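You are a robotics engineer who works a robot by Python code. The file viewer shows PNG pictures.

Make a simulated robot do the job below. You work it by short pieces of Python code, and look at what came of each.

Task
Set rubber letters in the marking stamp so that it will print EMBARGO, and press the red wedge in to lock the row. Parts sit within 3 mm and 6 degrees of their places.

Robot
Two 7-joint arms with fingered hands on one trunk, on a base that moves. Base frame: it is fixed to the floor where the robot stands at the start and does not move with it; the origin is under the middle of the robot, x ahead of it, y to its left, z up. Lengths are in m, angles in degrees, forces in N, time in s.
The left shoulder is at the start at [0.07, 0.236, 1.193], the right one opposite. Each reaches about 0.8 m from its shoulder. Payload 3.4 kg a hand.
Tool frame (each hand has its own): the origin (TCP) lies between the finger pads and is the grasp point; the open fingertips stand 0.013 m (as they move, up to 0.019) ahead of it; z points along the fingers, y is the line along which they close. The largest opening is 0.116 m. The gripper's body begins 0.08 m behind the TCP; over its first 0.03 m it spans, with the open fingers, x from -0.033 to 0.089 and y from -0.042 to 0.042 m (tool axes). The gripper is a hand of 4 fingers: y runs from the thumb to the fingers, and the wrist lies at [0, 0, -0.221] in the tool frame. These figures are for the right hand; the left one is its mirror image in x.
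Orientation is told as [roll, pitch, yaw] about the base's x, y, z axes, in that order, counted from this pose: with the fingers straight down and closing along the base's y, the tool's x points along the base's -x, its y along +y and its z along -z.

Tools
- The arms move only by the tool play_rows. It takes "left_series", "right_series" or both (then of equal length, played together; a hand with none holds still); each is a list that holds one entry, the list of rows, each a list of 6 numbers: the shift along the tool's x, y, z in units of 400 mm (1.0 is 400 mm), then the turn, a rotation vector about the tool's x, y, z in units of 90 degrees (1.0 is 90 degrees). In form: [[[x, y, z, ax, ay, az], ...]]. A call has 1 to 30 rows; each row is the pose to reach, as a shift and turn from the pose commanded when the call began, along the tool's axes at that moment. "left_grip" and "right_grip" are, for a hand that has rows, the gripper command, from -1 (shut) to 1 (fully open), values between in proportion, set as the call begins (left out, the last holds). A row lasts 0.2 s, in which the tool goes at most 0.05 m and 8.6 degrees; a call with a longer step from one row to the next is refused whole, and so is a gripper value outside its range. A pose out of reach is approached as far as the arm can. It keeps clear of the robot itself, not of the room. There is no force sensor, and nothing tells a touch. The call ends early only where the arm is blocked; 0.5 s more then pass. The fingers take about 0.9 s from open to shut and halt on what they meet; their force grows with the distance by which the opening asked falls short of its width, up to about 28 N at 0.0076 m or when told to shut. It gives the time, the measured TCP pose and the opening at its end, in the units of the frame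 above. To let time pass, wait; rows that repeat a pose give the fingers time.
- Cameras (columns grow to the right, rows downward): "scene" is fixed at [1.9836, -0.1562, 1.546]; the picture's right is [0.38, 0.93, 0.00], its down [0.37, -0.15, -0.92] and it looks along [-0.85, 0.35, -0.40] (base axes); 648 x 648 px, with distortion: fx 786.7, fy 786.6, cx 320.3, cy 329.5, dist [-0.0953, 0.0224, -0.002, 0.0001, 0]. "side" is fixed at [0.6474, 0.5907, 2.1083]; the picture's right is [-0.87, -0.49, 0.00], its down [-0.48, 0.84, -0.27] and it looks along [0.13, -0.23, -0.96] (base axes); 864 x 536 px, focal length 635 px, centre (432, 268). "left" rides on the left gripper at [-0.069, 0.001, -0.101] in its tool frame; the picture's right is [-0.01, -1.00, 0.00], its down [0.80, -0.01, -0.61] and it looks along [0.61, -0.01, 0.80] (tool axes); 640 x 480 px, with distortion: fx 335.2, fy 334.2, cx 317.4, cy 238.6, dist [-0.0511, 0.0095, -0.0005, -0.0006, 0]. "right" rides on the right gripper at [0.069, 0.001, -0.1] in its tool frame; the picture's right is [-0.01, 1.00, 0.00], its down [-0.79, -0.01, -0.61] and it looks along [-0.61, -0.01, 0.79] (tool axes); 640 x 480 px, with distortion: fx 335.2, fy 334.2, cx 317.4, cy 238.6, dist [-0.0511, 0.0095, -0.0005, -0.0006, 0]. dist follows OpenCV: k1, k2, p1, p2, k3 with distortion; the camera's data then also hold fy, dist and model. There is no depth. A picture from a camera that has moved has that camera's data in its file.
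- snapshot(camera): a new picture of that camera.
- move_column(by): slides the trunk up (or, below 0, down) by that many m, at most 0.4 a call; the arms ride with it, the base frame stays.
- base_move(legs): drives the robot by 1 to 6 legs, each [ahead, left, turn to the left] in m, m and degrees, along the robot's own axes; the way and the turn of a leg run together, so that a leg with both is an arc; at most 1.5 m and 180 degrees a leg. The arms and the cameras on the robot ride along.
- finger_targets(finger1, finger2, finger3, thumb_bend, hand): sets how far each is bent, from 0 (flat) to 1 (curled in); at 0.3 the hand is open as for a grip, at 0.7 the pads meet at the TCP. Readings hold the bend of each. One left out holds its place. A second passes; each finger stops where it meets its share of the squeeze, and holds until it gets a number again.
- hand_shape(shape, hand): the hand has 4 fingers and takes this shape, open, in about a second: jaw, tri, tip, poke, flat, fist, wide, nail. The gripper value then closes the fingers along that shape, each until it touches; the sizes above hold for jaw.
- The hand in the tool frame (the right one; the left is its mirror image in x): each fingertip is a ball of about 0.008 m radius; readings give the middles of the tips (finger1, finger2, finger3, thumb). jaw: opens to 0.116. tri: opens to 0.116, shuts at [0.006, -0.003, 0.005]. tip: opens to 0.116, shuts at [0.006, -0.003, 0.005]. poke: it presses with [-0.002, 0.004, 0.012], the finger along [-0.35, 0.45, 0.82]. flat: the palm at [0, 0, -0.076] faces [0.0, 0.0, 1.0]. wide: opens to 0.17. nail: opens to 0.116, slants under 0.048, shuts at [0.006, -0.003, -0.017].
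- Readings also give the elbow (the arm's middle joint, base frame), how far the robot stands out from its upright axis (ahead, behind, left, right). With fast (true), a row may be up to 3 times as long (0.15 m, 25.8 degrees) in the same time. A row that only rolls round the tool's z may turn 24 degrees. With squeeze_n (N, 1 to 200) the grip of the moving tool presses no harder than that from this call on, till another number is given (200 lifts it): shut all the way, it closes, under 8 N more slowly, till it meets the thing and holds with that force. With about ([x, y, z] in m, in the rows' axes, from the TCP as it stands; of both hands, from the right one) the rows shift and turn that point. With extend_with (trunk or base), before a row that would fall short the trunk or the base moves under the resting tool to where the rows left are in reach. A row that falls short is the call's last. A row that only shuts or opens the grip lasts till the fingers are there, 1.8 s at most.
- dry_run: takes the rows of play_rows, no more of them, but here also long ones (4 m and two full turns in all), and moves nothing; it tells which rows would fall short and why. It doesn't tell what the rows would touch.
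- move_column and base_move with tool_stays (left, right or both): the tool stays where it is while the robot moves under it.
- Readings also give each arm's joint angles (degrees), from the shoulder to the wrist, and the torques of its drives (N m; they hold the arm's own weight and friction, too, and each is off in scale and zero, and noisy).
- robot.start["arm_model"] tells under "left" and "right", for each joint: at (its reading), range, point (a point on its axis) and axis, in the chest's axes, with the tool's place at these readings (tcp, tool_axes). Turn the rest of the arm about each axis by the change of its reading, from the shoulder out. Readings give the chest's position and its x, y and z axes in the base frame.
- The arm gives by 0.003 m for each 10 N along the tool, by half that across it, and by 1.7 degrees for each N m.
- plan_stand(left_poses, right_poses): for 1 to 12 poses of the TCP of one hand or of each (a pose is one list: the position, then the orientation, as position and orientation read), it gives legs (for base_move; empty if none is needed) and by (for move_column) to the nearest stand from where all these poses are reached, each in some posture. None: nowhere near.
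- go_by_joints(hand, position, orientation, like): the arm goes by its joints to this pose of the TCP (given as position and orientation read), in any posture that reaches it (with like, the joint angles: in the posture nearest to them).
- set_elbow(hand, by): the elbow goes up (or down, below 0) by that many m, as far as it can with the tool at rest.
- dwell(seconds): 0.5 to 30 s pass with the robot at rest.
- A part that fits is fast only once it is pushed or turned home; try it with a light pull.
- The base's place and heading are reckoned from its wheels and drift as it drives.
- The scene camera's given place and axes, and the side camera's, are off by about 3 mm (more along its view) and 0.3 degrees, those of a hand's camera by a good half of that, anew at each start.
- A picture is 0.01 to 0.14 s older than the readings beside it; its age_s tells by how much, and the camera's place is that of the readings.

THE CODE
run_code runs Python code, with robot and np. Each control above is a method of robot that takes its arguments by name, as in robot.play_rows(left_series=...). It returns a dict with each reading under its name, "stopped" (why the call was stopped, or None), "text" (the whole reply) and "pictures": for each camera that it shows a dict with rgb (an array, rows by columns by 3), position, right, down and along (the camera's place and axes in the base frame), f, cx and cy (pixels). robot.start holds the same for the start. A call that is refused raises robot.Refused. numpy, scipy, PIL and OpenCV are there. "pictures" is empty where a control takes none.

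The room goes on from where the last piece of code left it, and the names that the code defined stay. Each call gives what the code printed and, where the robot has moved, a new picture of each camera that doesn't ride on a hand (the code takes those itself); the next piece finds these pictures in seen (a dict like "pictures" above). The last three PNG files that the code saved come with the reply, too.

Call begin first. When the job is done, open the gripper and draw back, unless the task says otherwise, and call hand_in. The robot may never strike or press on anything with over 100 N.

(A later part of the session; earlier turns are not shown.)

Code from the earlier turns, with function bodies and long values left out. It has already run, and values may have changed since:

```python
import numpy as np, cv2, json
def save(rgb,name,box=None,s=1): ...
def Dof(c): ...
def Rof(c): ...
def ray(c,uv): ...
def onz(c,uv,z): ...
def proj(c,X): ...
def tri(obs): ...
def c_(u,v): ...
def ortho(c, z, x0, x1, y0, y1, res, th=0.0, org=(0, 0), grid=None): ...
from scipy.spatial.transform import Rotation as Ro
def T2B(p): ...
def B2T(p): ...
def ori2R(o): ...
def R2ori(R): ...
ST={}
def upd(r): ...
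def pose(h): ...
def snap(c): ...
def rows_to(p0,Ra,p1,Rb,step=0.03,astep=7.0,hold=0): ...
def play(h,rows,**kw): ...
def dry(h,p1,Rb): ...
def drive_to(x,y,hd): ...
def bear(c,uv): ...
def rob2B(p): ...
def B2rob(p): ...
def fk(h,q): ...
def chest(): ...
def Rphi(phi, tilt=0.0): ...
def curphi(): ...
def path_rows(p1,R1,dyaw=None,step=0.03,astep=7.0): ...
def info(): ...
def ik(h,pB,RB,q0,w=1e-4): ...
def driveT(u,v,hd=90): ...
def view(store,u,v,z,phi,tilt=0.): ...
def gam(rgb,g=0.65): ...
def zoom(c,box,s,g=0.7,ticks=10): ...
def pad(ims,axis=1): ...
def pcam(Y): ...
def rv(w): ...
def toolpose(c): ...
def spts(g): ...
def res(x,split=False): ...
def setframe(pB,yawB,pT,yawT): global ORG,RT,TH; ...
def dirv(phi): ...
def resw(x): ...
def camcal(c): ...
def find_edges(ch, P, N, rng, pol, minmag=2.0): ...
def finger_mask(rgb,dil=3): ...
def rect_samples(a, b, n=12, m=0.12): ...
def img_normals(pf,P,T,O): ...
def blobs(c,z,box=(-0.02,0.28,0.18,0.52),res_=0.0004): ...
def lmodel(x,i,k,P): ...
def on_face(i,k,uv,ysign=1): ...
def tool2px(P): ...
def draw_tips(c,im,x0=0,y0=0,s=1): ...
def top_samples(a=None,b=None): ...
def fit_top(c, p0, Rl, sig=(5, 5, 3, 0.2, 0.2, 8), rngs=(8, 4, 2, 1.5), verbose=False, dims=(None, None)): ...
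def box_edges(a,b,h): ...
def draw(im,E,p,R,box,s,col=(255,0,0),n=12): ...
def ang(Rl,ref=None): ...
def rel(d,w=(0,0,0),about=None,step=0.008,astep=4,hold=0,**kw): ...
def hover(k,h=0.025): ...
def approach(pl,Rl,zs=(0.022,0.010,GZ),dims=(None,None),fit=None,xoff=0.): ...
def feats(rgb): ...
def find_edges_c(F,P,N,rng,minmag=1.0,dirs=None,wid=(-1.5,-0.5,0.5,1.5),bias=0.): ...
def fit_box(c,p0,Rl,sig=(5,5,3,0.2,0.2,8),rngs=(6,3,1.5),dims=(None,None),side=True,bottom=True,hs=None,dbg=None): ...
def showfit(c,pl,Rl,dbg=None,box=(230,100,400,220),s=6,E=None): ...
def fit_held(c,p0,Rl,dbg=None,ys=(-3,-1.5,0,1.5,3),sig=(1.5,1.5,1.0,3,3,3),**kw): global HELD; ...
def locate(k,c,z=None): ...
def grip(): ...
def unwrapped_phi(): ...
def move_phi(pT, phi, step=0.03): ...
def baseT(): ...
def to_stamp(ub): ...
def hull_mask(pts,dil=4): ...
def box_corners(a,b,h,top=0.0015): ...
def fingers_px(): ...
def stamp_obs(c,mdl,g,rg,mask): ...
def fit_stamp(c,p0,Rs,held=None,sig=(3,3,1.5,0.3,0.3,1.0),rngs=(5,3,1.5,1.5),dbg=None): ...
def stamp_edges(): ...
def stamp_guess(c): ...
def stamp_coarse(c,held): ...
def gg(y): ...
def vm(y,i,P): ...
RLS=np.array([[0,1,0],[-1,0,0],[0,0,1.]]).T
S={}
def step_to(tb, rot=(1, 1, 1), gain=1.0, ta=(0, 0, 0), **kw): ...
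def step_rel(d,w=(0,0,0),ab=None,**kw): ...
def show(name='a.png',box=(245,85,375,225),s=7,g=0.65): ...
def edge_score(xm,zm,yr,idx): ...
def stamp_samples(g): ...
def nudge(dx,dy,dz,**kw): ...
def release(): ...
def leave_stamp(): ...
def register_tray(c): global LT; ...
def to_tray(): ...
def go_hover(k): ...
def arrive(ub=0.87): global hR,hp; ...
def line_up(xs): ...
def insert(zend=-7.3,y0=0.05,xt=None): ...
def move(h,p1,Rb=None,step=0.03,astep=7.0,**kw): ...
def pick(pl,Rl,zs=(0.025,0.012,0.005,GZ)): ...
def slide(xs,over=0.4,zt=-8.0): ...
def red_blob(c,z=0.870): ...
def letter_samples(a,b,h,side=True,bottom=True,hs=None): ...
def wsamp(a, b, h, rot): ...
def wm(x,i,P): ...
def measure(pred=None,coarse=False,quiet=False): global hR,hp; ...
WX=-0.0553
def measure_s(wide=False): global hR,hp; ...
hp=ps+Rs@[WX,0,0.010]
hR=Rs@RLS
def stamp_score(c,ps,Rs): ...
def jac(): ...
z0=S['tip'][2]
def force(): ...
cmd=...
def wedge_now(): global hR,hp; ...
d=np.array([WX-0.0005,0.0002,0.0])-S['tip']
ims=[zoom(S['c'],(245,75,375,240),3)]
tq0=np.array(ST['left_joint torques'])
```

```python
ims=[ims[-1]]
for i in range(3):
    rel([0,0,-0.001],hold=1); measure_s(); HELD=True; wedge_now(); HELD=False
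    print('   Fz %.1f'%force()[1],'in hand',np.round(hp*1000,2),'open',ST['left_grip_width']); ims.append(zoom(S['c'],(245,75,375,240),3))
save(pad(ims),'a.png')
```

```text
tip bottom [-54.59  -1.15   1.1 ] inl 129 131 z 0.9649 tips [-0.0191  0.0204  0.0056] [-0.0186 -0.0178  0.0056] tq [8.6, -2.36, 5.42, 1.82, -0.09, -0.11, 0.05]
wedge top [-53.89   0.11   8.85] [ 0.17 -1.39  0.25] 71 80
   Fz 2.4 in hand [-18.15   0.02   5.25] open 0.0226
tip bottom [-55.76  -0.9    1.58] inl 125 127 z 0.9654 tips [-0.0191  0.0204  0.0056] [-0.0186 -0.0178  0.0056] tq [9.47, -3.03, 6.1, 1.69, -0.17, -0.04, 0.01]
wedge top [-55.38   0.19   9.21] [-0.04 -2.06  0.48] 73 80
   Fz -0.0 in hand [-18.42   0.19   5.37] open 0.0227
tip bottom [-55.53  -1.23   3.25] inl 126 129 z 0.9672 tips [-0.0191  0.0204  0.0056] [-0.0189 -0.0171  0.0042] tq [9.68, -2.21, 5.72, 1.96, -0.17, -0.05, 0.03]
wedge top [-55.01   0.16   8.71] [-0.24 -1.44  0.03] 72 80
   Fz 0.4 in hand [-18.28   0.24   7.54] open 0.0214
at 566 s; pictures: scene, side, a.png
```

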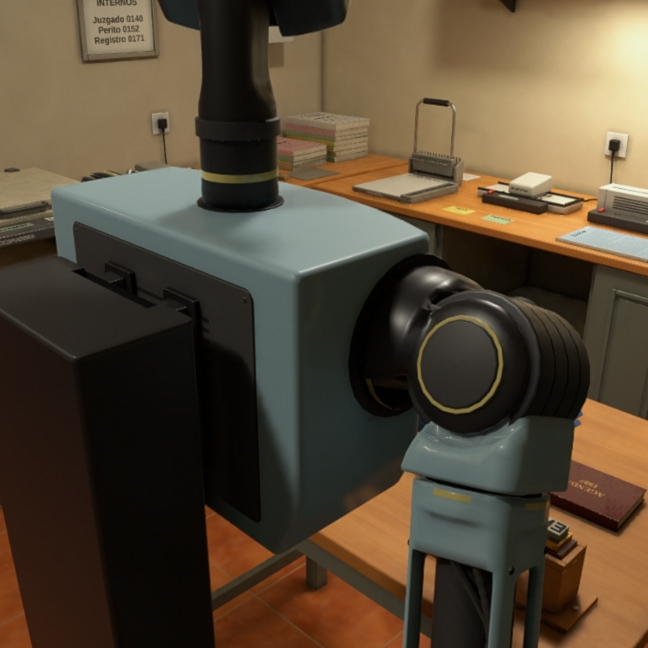

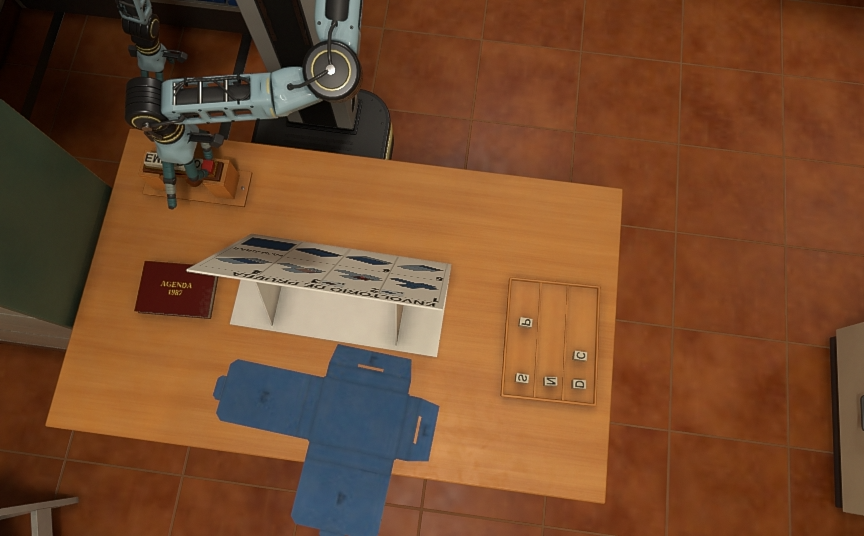

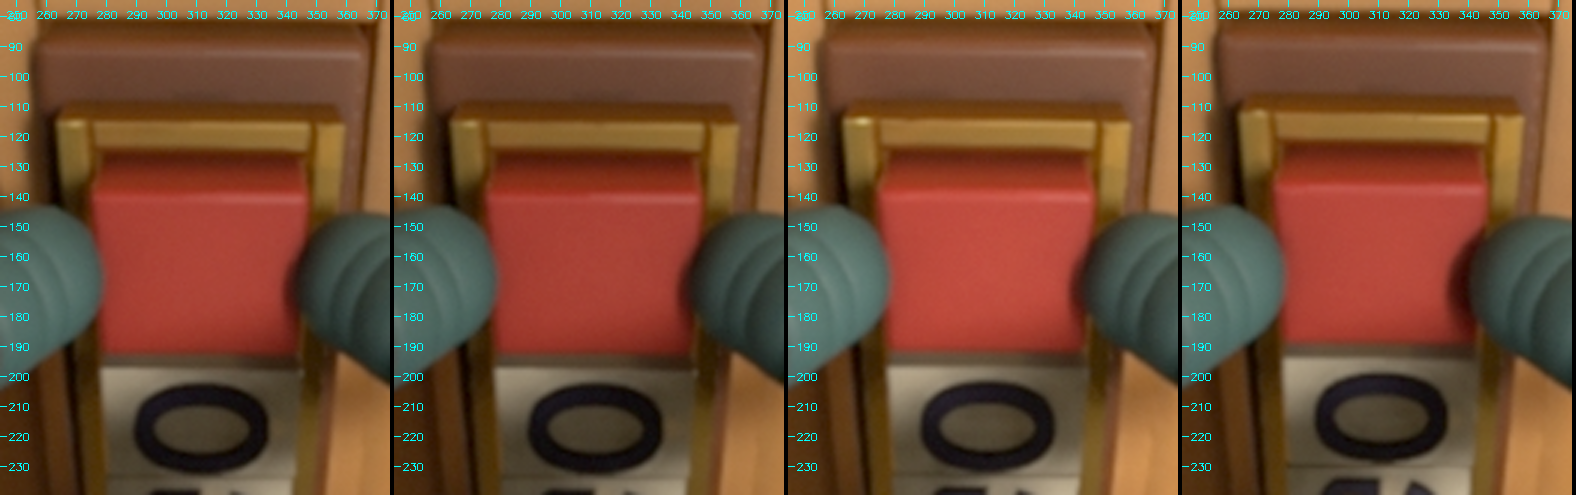

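```python
upd(robot.finger_targets(hand='left',finger1=0.595,thumb_bend=0.595)); upd(robot.dwell(seconds=0.5)); measure_s()
d=np.array([WX,0.0,-0.0010])-S['tip']; d[:2]=np.clip(d[:2],-0.0008,0.0008); step_rel(S['Rs']@d,step=0.0015,hold=1,squeeze_n=7); measure_s()
if S['tip'][2]>-0.0003: rel([0,0,float(S['tip'][2]+0.0008)],hold=1); measure_s()
upd(robot.finger_targets(hand='left',finger1=0.612,thumb_bend=0.612))
upd(robot.finger_targets(hand='left',finger1=0.66,thumb_bend=0.66)); upd(robot.dwell(seconds=0.5))
tq0=np.array([9.4,-2.3,5.9,1.87,-0.17,-0.08,0.03])
measure_s(); HELD=True; wedge_now(); HELD=False; print('   Fz %.1f'%force()[1],'in hand',np.round(hp*1000,2),'open',ST['left_grip_width']); ims=[zoom(S['c'],(245,75,375,240),3)]
for i in range(5):
    rel([0,0,-0.001],hold=1); measure_s(); HELD=True; top=wedge_now(); HELD=False; Fz=force()[1]
    print('   Fz %.1f'%Fz,'in hand',np.round(hp*1000,2),'open',ST['left_grip_width']); ims.append(zoom(S['c'],(245,75,375,240),3))
    if Fz<-2.5 or top[2]>0.011: break
save(pad([ims[0]]+ims[-3:]),'a.png')
```

```text
tip bottom [-55.57   0.21   3.18] inl 147 151 z 0.9671 tips [-0.0192  0.0253  0.0056] [-0.0184 -0.0246  0.0038] tq [9.26, -2.22, 5.78, 2.06, -0.16, -0.08, 0.04]
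tip bottom [-55.07   1.04  -0.65] inl 133 137 z 0.9628 tips [-0.0181  0.0227  0.0043] [-0.0184 -0.0246  0.0038] tq [9.1, -2.77, 5.79, 1.91, -0.17, 0.02, 0.02]
tip bottom [-54.04  -2.33  -0.75] inl 125 128 z 0.9642 tips [-0.0193  0.0221  0.0057] [-0.0194 -0.0132  0.0048] tq [8.33, -2.82, 5.03, 2.28, 0.27, -0.22, 0.11]
wedge top [-54.13  -0.38   9.64] [ 0.79 -1.81 -0.09] 67 80
   Fz 2.2 in hand [-18.94   2.47   2.62] open 0.021
tip bottom [-54.05  -2.18  -0.45] inl 123 128 z 0.9646 tips [-0.0193  0.0221  0.0057] [-0.0185 -0.0138  0.0037] tq [8.65, -2.37, 5.25, 2.67, 0.35, -0.25, 0.12]
wedge top [-54.13  -0.64   9.64] [ 1.22 -1.94 -0.56] 70 80
   Fz 1.4 in hand [-18.91   2.57   2.92] open 0.021
tip bottom [-55.57  -2.05  -0.14] inl 112 117 z 0.9637 tips [-0.0193  0.0221  0.0057] [-0.0185 -0.0138  0.0037] tq [8.89, -2.01, 5.39, 2.74, 0.24, -0.37, 0.07]
wedge top [-55.64  -0.86  10.  ] [ 1.   -2.16 -1.41] 64 80
   Fz 1.0 in hand [-18.84   2.93   2.86] open 0.021
tip bottom [-51.53  -3.44   4.02] inl 103 110 z 0.9665 tips [-0.018   0.0229  0.0074] [-0.0184 -0.0128  0.0038] tq [8.94, -2.4, 5.79, 2.62, 0.21, -0.2, 0.04]
wedge top [-57.09  -0.5   14.76] [-0.07 -0.13 -1.18] 26 80
   Fz 0.3 in hand [-24.3    2.02   2.26] open 0.021
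at 574 s; pictures: scene, side, a.png
```

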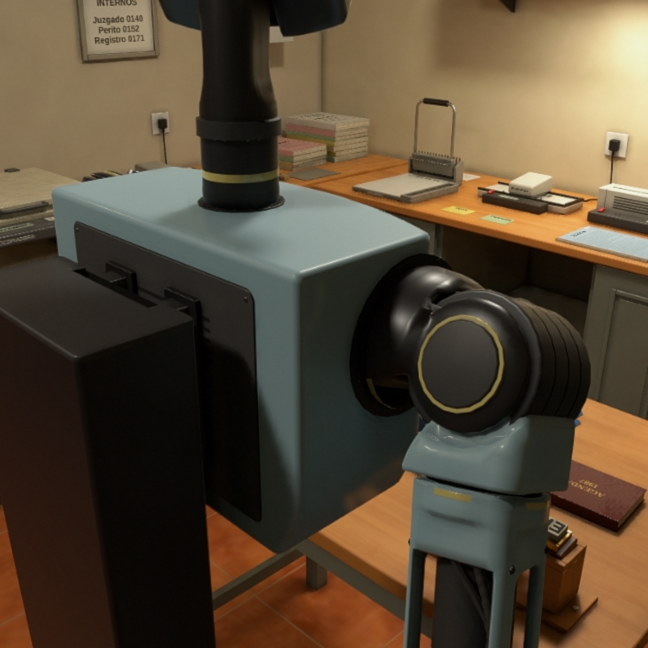

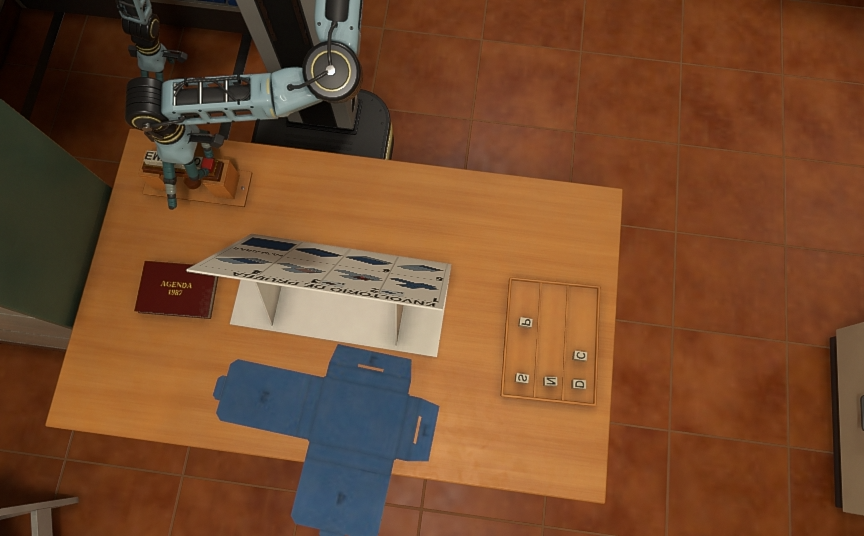

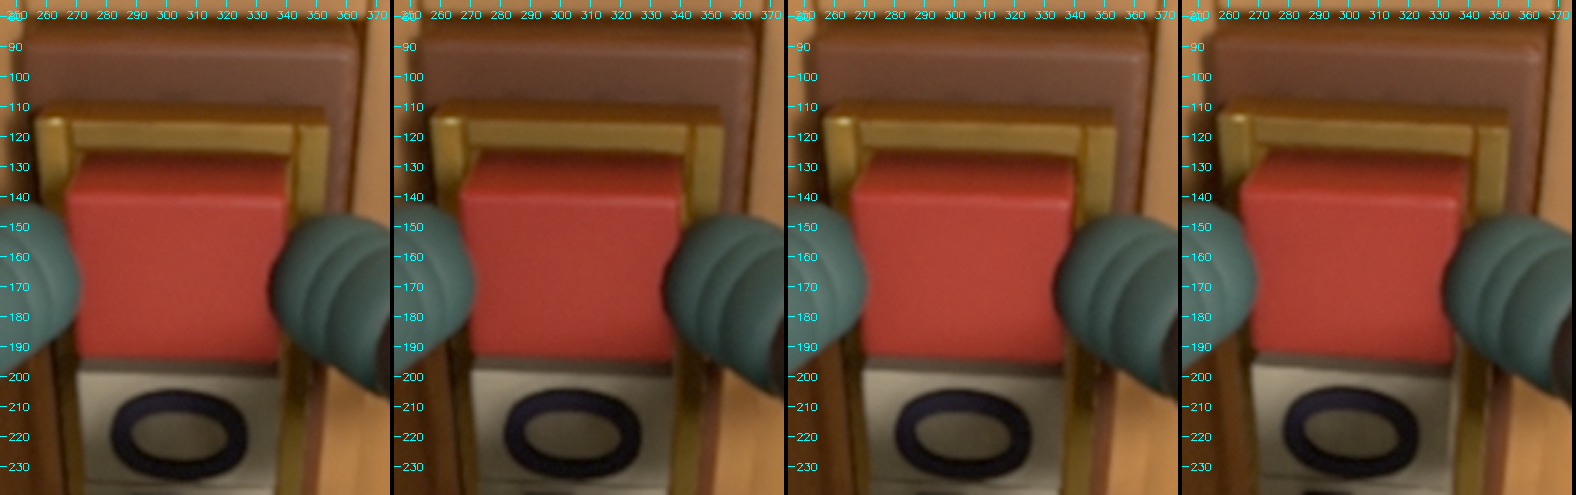

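```python
rel([0,0,0.003],step=0.001,hold=1)
info()
c=snap('left')
from PIL import Image
Image.fromarray(c['rgb']).resize((1280,960),Image.LANCZOS).save('l1.png')
```

```text
t 574.5 TCP(T) [0.8598 0.1083 0.9643] phi -179.7 ori [-0.2, 0.1, -162.5] q [62.3, 8.8, -83.8, 87.6, 62.3, -90.2, -102.4] elbow(T) [0.5653 0.0146 1.1979] chest z 1.3236
at 575 s; pictures: scene, side, l1.png
```

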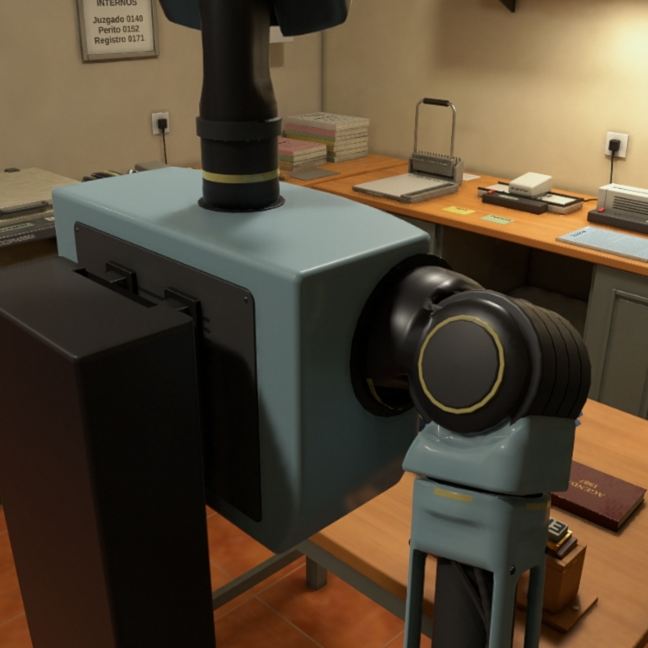

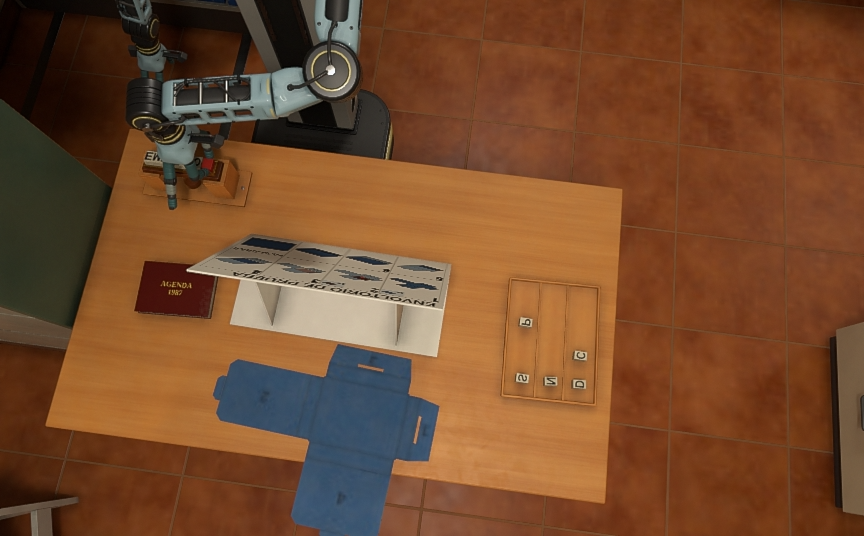

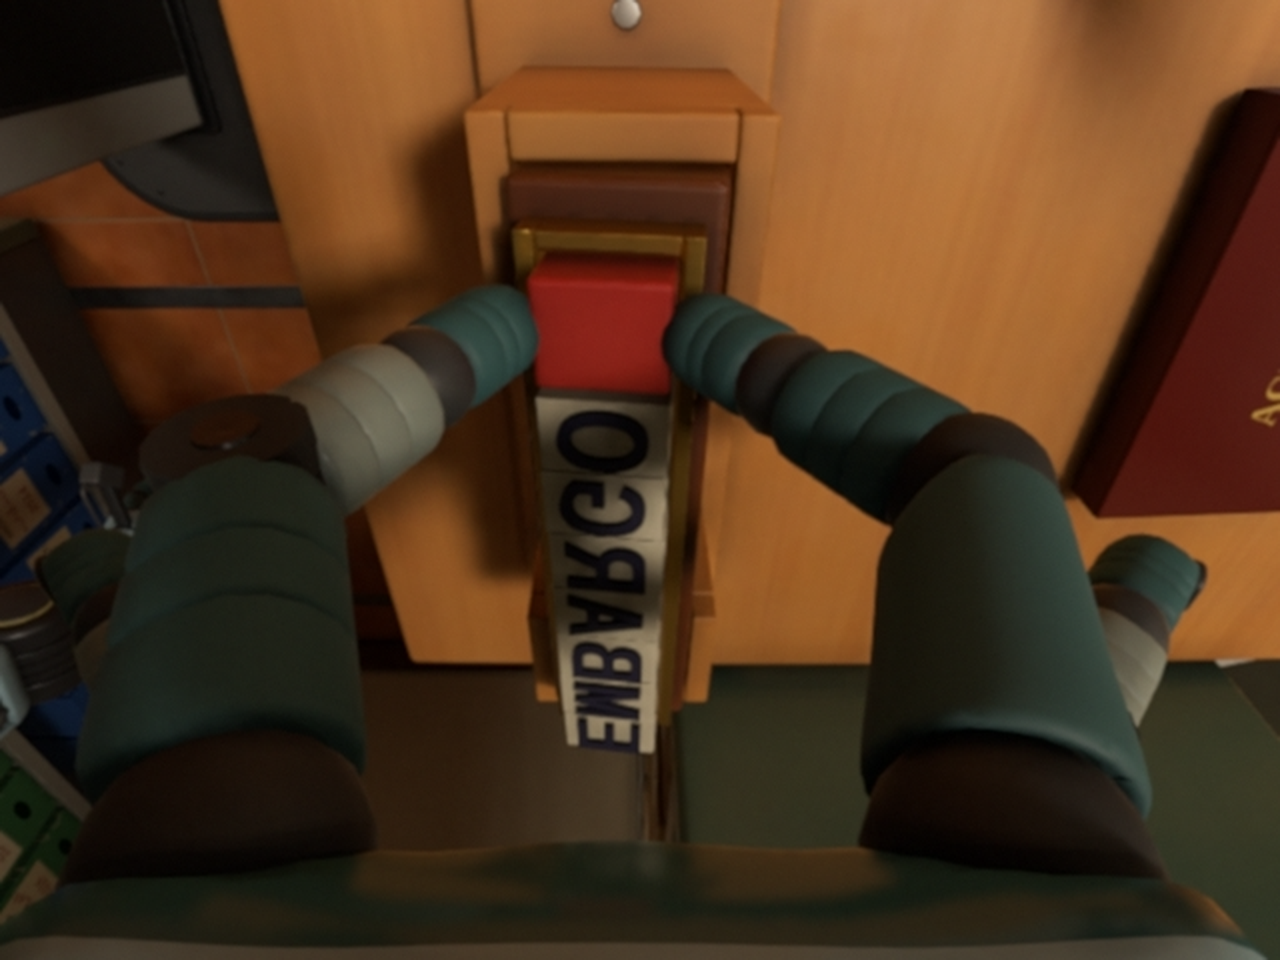

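```python
r=robot.finger_targets(hand='left',finger1=0.56,thumb_bend=0.58); upd(r)
r=robot.dwell(seconds=1.0); upd(r)
print(r['text'][:1500])
c=snap('left')
Image.fromarray(c['rgb']).resize((1280,960),Image.LANCZOS).save('l1.png')
```

```text
time: 576.9
left_position: [1.3476, 0.3424, 0.9621]
left_orientation: [-0.1, 0.1, -162.4]
left_grip_width: 0.0408
left_shape: fingers
left_bend: [0.56, 0.0, 0.0, 0.57]
left_fingertips: [[-0.0195, 0.0285, 0.0054], [0.0188, 0.0955, -0.0149], [0.0195, -0.0954, -0.0155], [-0.018, -0.0265, 0.0049]]
left_joint angles: [62.1, 8.8, -83.9, 87.6, 62.3, -90.1, -102.4]
left_joint torques: [9.23, -2.35, 5.84, 2.06, -0.21, -0.09, 0.06]
left_elbow: [1.0956, 0.1673, 1.1979]
right_position: [1.7996, 0.0621, 0.55]
right_orientation: [4.5, -10.6, 22.0]
right_grip_width: 0.1157
right_shape: jaw
right_bend: [0.3, 0.3, 0.3, 0.3]
right_fingertips: [[0.0193, 0.0658, 0.0041], [-0.0195, 0.066, 0.005], [-0.0186, -0.0661, 0.0045], [0.019, -0.0666, 0.0056]]
right_joint angles: [-24.2, 12.6, -1.9, 28.9, 13.5, 0.4, -11.4]
right_joint torques: [-4.51, 3.68, 1.01, -0.62, 0.02, 0.01, 0.07]
right_elbow: [1.7139, 0.0125, 1.0672]
trunk travel left (down, up): [-0.83, 0.11]
robot x, y, heading: [1.4282, -0.0622, 107.4]
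stands out: [0.515, 0.263, 0.307, 0.427]
chest position: [1.429, -0.0578, 1.3234]
chest axes: [[-0.2931, 0.9561, -0.0012], [-0.9561, -0.2931, 0.0009], [0.0005, 0.0014, 1.0]]
at 577 s; pictures: scene, side, l1.png
```

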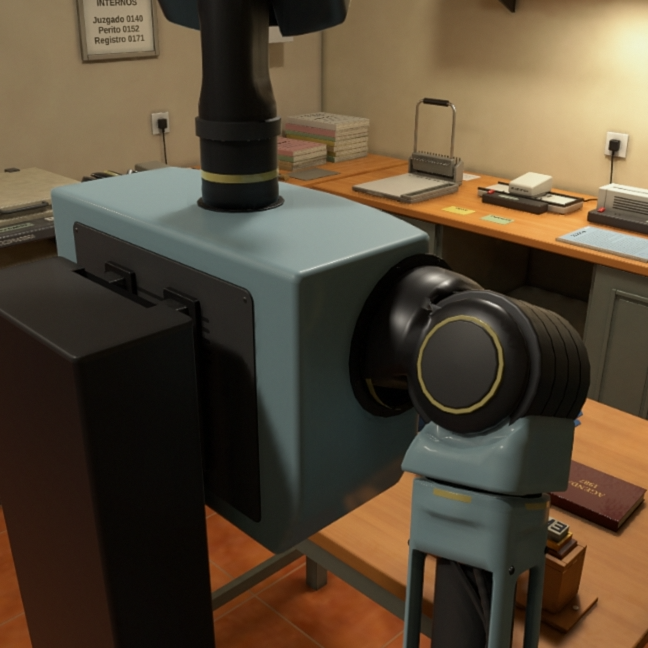

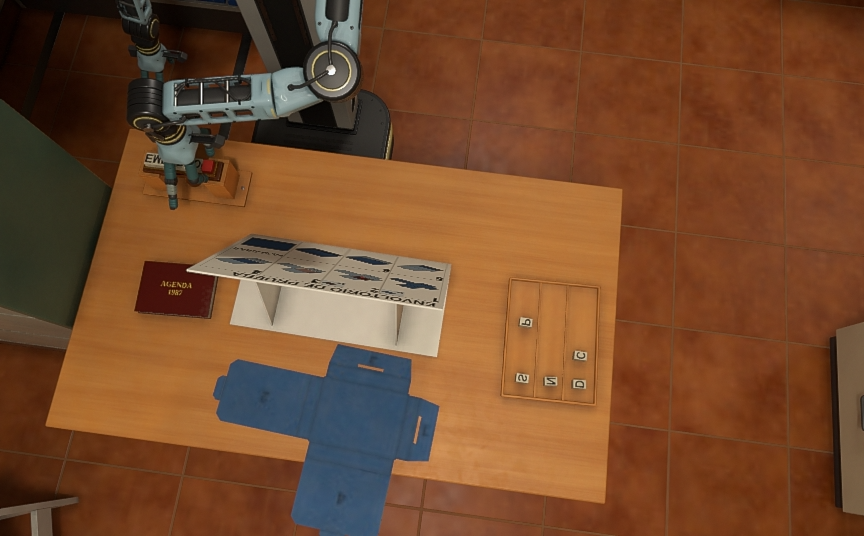

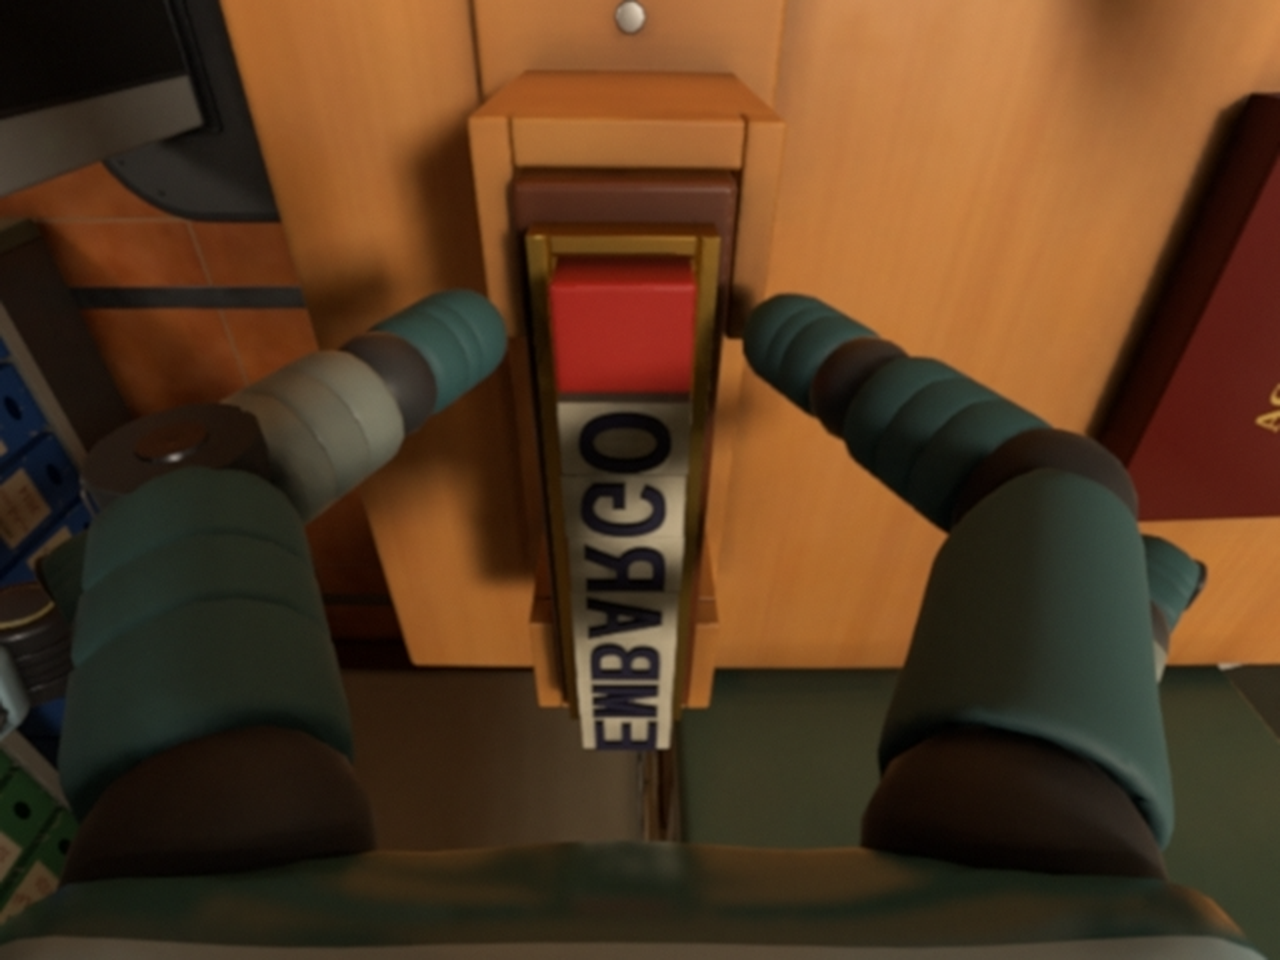

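```python
rel([0,0,-0.008],step=0.003); rel([0,0,-0.016],step=0.008,hold=1)
info()
c=snap('left')
im=Image.fromarray(c['rgb']).crop((240,60,400,360)).resize((640,1200),Image.LANCZOS)
im.rotate(90,expand=True).save('l1.png')
im.rotate(90,expand=True).transpose(Image.FLIP_LEFT_RIGHT).save('l2.png')
```

```text
t 579.0 TCP(T) [0.8583 0.1072 0.9877] phi -179.6 ori [-0.1, 0.1, -162.4] q [63.9, 9.0, -82.1, 89.8, 64.0, -93.0, -101.3] elbow(T) [0.563  0.0214 1.2074] chest z 1.3234
at 579 s; pictures: scene, side, l1.png, l2.png
```

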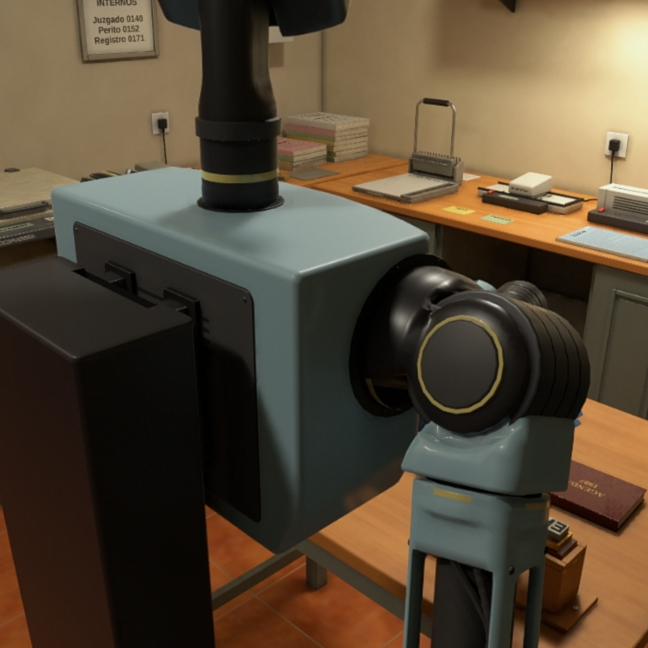

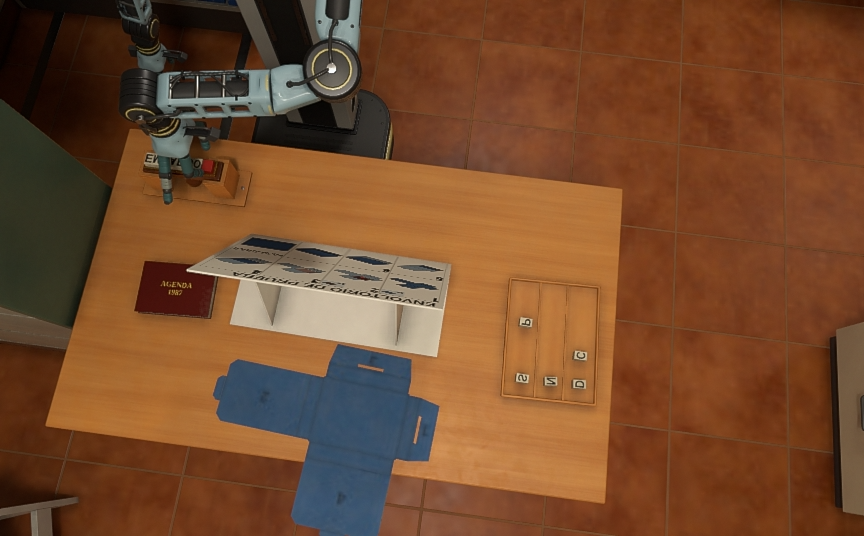

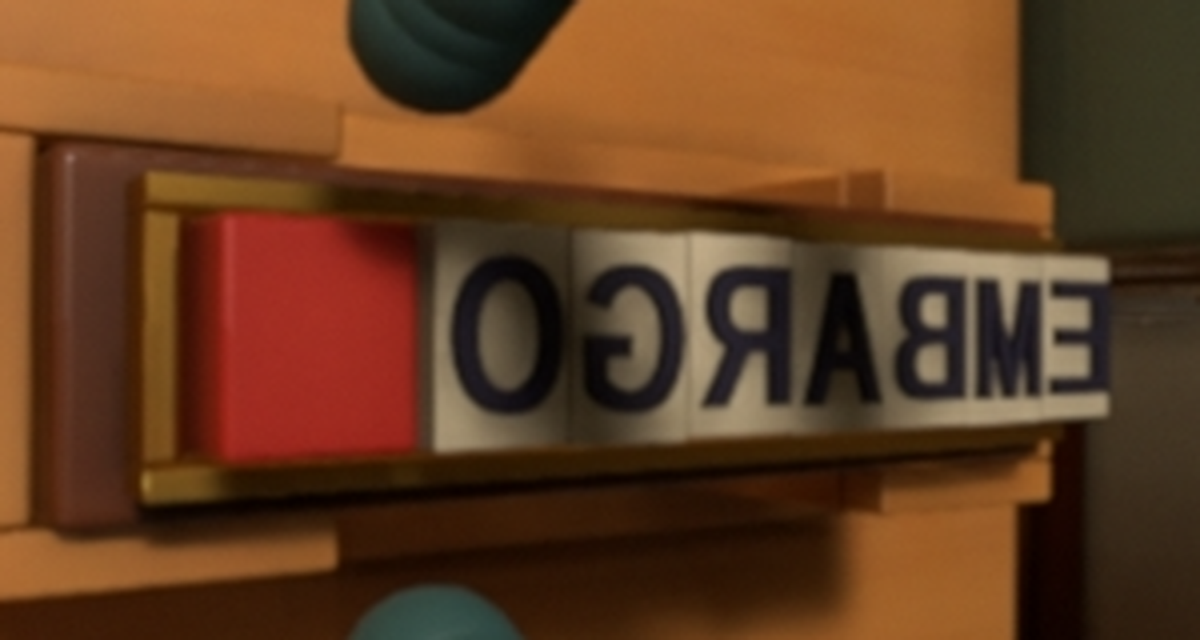

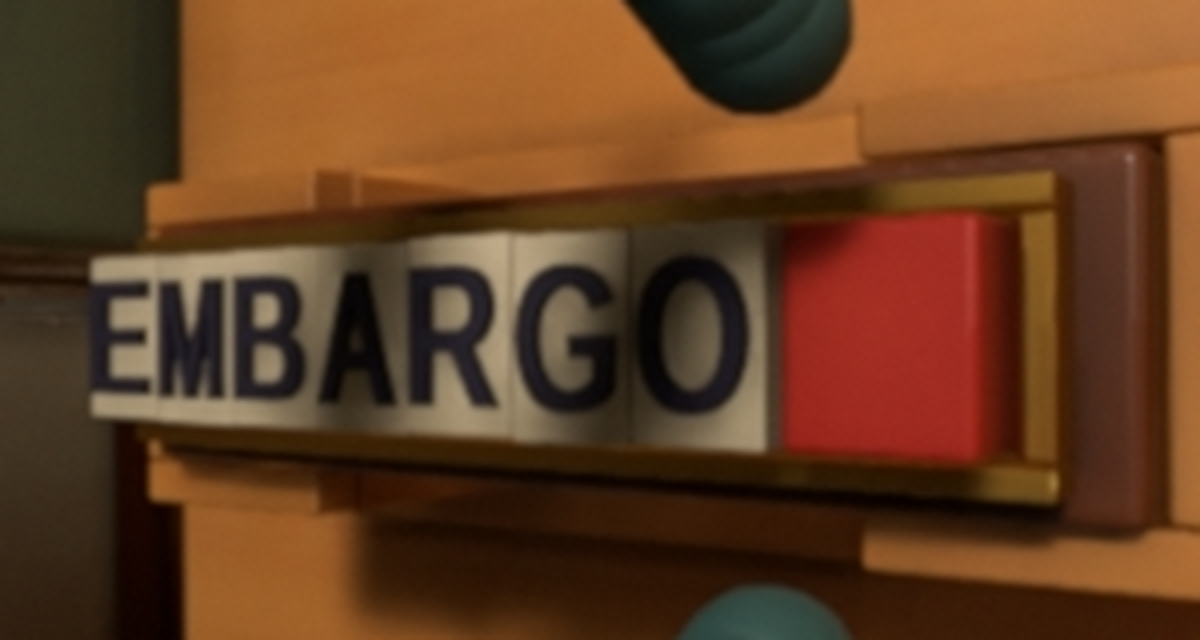

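```python
measure_s(); wedge_now(); show(box=(240,85,380,350),s=4)
```

```text
tip bottom [-54.9   -2.02  23.59] inl 136 136 z 0.9877 tips [-0.0195  0.0285  0.0054] [-0.018  -0.0265  0.0049] tq [9.71, -2.65, 6.13, 1.78, -0.16, -0.21, 0.0]
wedge top [-55.51   0.2    9.64] [ 0.16 -1.21  0.88] 60 84
at 579 s; pictures: a.png
```

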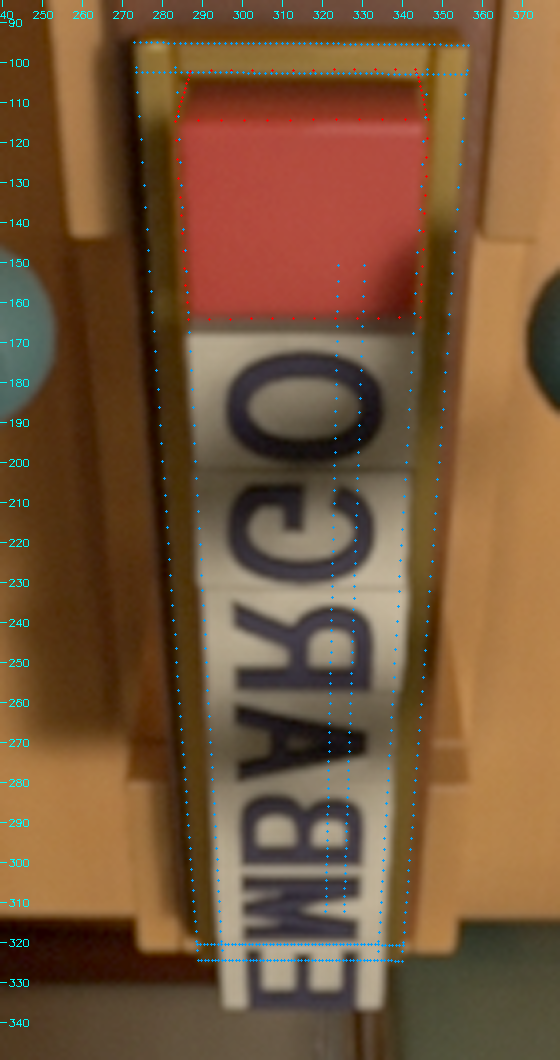

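```python
r=robot.finger_targets(hand='left',finger1=0.73,thumb_bend=0.73); upd(r)
r=robot.dwell(seconds=1.5); upd(r)
print(ST['left_bend'],ST['left_fingertips'])
measure_s(); show(box=(240,85,380,350),s=4)
```

```text
[0.7, 0.0, 0.0, 0.72] [[-0.0195, 0.0084, 0.0045], [0.0188, 0.0955, -0.0149], [0.0195, -0.0954, -0.0155], [-0.0174, -0.005, 0.0035]]
tip bottom [-54.92  -2.38  23.92] inl 118 118 z 0.988 tips [-0.0195  0.0084  0.0045] [-0.0174 -0.005   0.0035] tq [9.5, -2.28, 6.07, 1.95, -0.17, -0.09, 0.03]
at 582 s; pictures: scene, side, a.png
```

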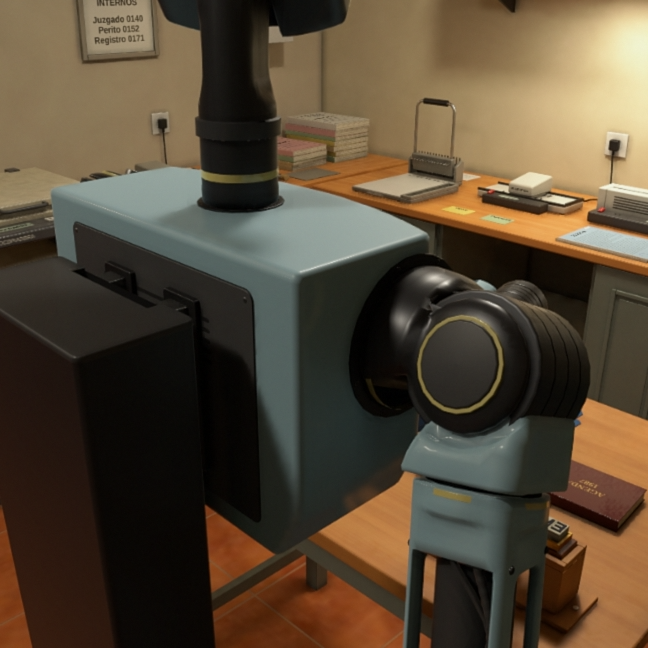

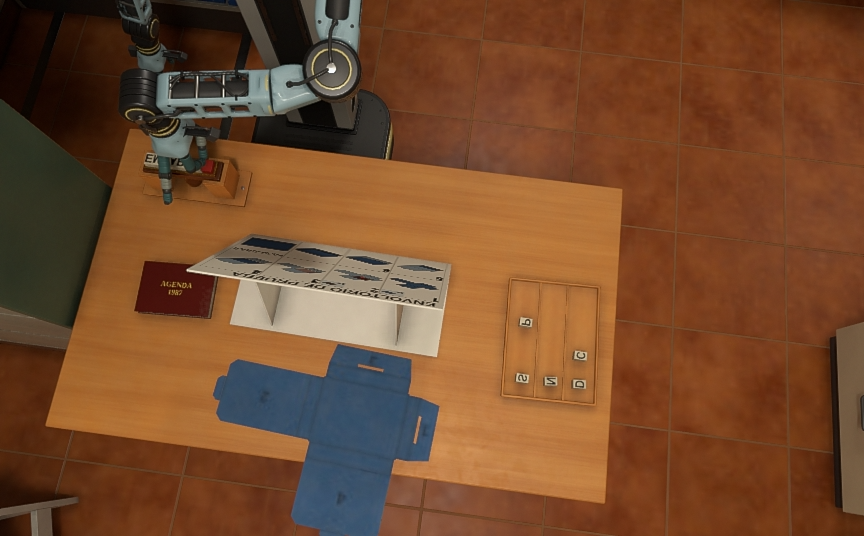

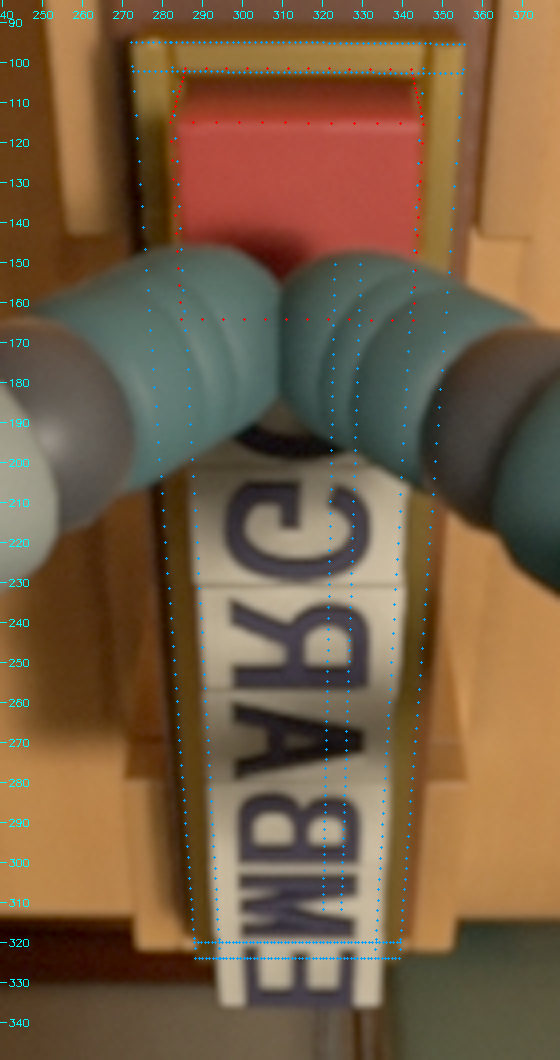

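```python
d=S['Rs']@(np.array([-0.0553,0.0,0.0135])-S['tip'])
print(d)
rel(d,step=0.004,hold=1)
measure_s(); show(box=(240,85,380,350),s=4)
tq0=np.array(ST['left_joint torques'])
```

```text
[-0.0003 -0.0024  0.0104]
tip bottom [-54.84   2.37  13.95] inl 122 122 z 0.9783 tips [-0.019  0.008  0.003] [-0.0177 -0.0069  0.0027] tq [8.95, -2.91, 5.8, 1.74, -0.23, 0.02, 0.07]
at 583 s; pictures: scene, side, a.png
```

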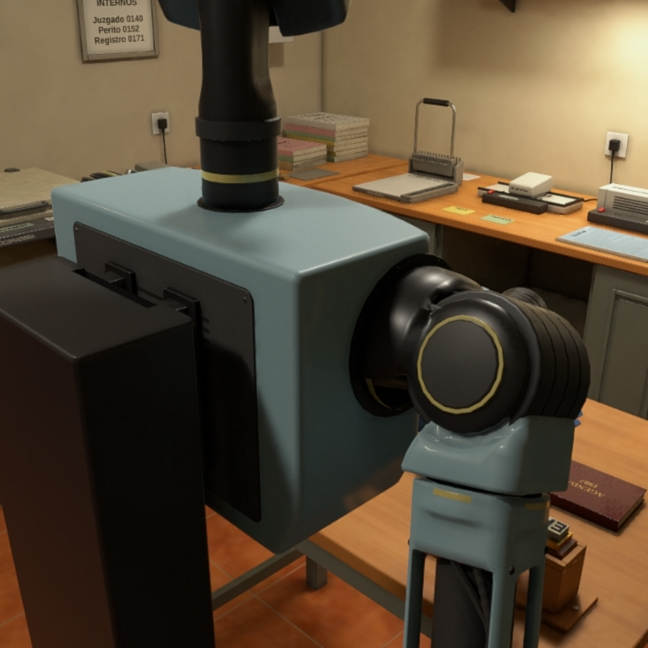

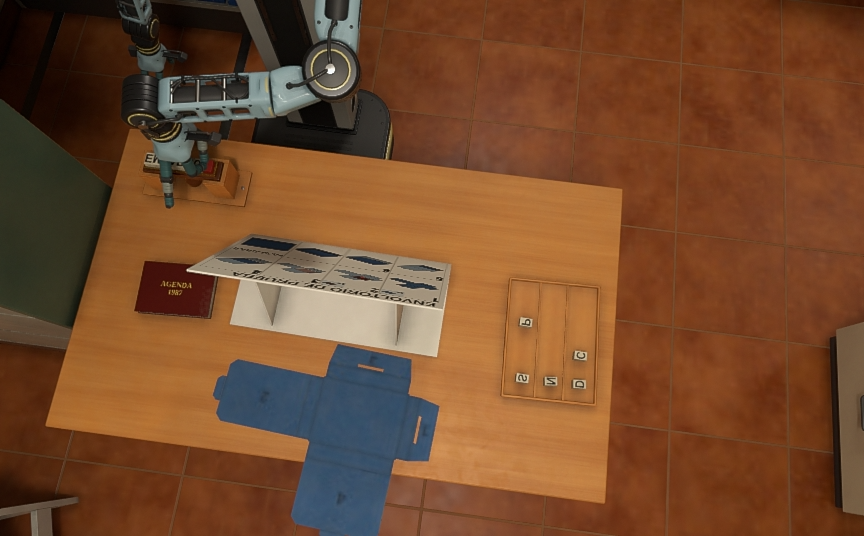

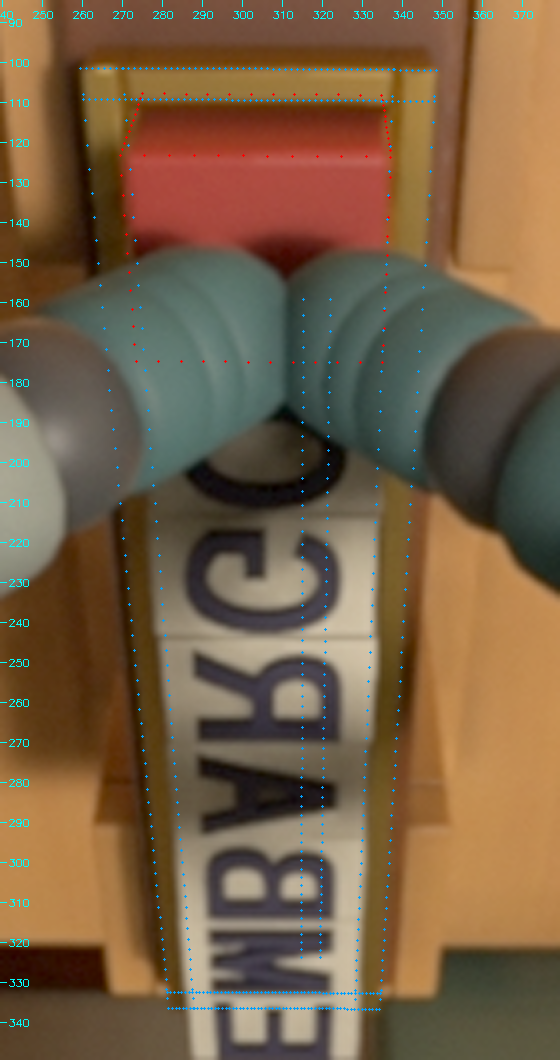

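```python
rel([0,0.0017,0],step=0.002,hold=1)
measure_s()
if abs(S['tip'][1])>0.001:
    d=S['Rs']@np.array([0,-S['tip'][1]*0.7,0]); rel(d,step=0.002,hold=1); measure_s()
tq0=np.array(ST['left_joint torques'])
for dz in (0.006,0.004,0.003):
    rel([0,0,dz],step=0.002,hold=1); measure_s(); print(np.round(force()[0],1),force()[1])
show(box=(240,85,380,350),s=4)
```

```text
tip bottom [-54.9    1.13  14.12] inl 126 126 z 0.9782 tips [-0.019  0.008  0.003] [-0.0177 -0.0069  0.0027] tq [8.86, -1.56, 5.92, 1.93, -0.2, -0.15, 0.09]
tip bottom [-54.59  -0.58  13.74] inl 113 113 z 0.9781 tips [-0.019  0.008  0.003] [-0.0177 -0.0069  0.0027] tq [9.51, -1.72, 5.94, 2.26, -0.2, -0.19, 0.07]
tip bottom [-54.79  -0.72   7.81] inl 124 124 z 0.9731 tips [-0.019  0.008  0.003] [-0.0177 -0.0069  0.0027] tq [8.95, -1.55, 5.8, 1.92, -0.22, -0.01, 0.01]
[-0.6  0.5  1.9] 1.3273038785404156
tip bottom [-54.86  -0.89   7.18] inl 127 127 z 0.9726 tips [-0.019  0.008  0.003] [-0.0193 -0.0053  0.0034] tq [6.32, -1.16, 2.9, 1.48, 0.12, 0.26, 0.13]
[0.8 0.7 9.4] 9.436871078549943
tip bottom [-55.    -1.03   6.87] inl 126 126 z 0.9706 tips [-0.0189  0.0072  0.0032] [-0.0193 -0.0053  0.0034] tq [4.74, -1.39, 0.44, 0.71, 0.41, 0.07, 0.08]
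[ 1.8  0.9 14.7] 15.224114646186061
at 588 s; pictures: scene, side, a.png
```

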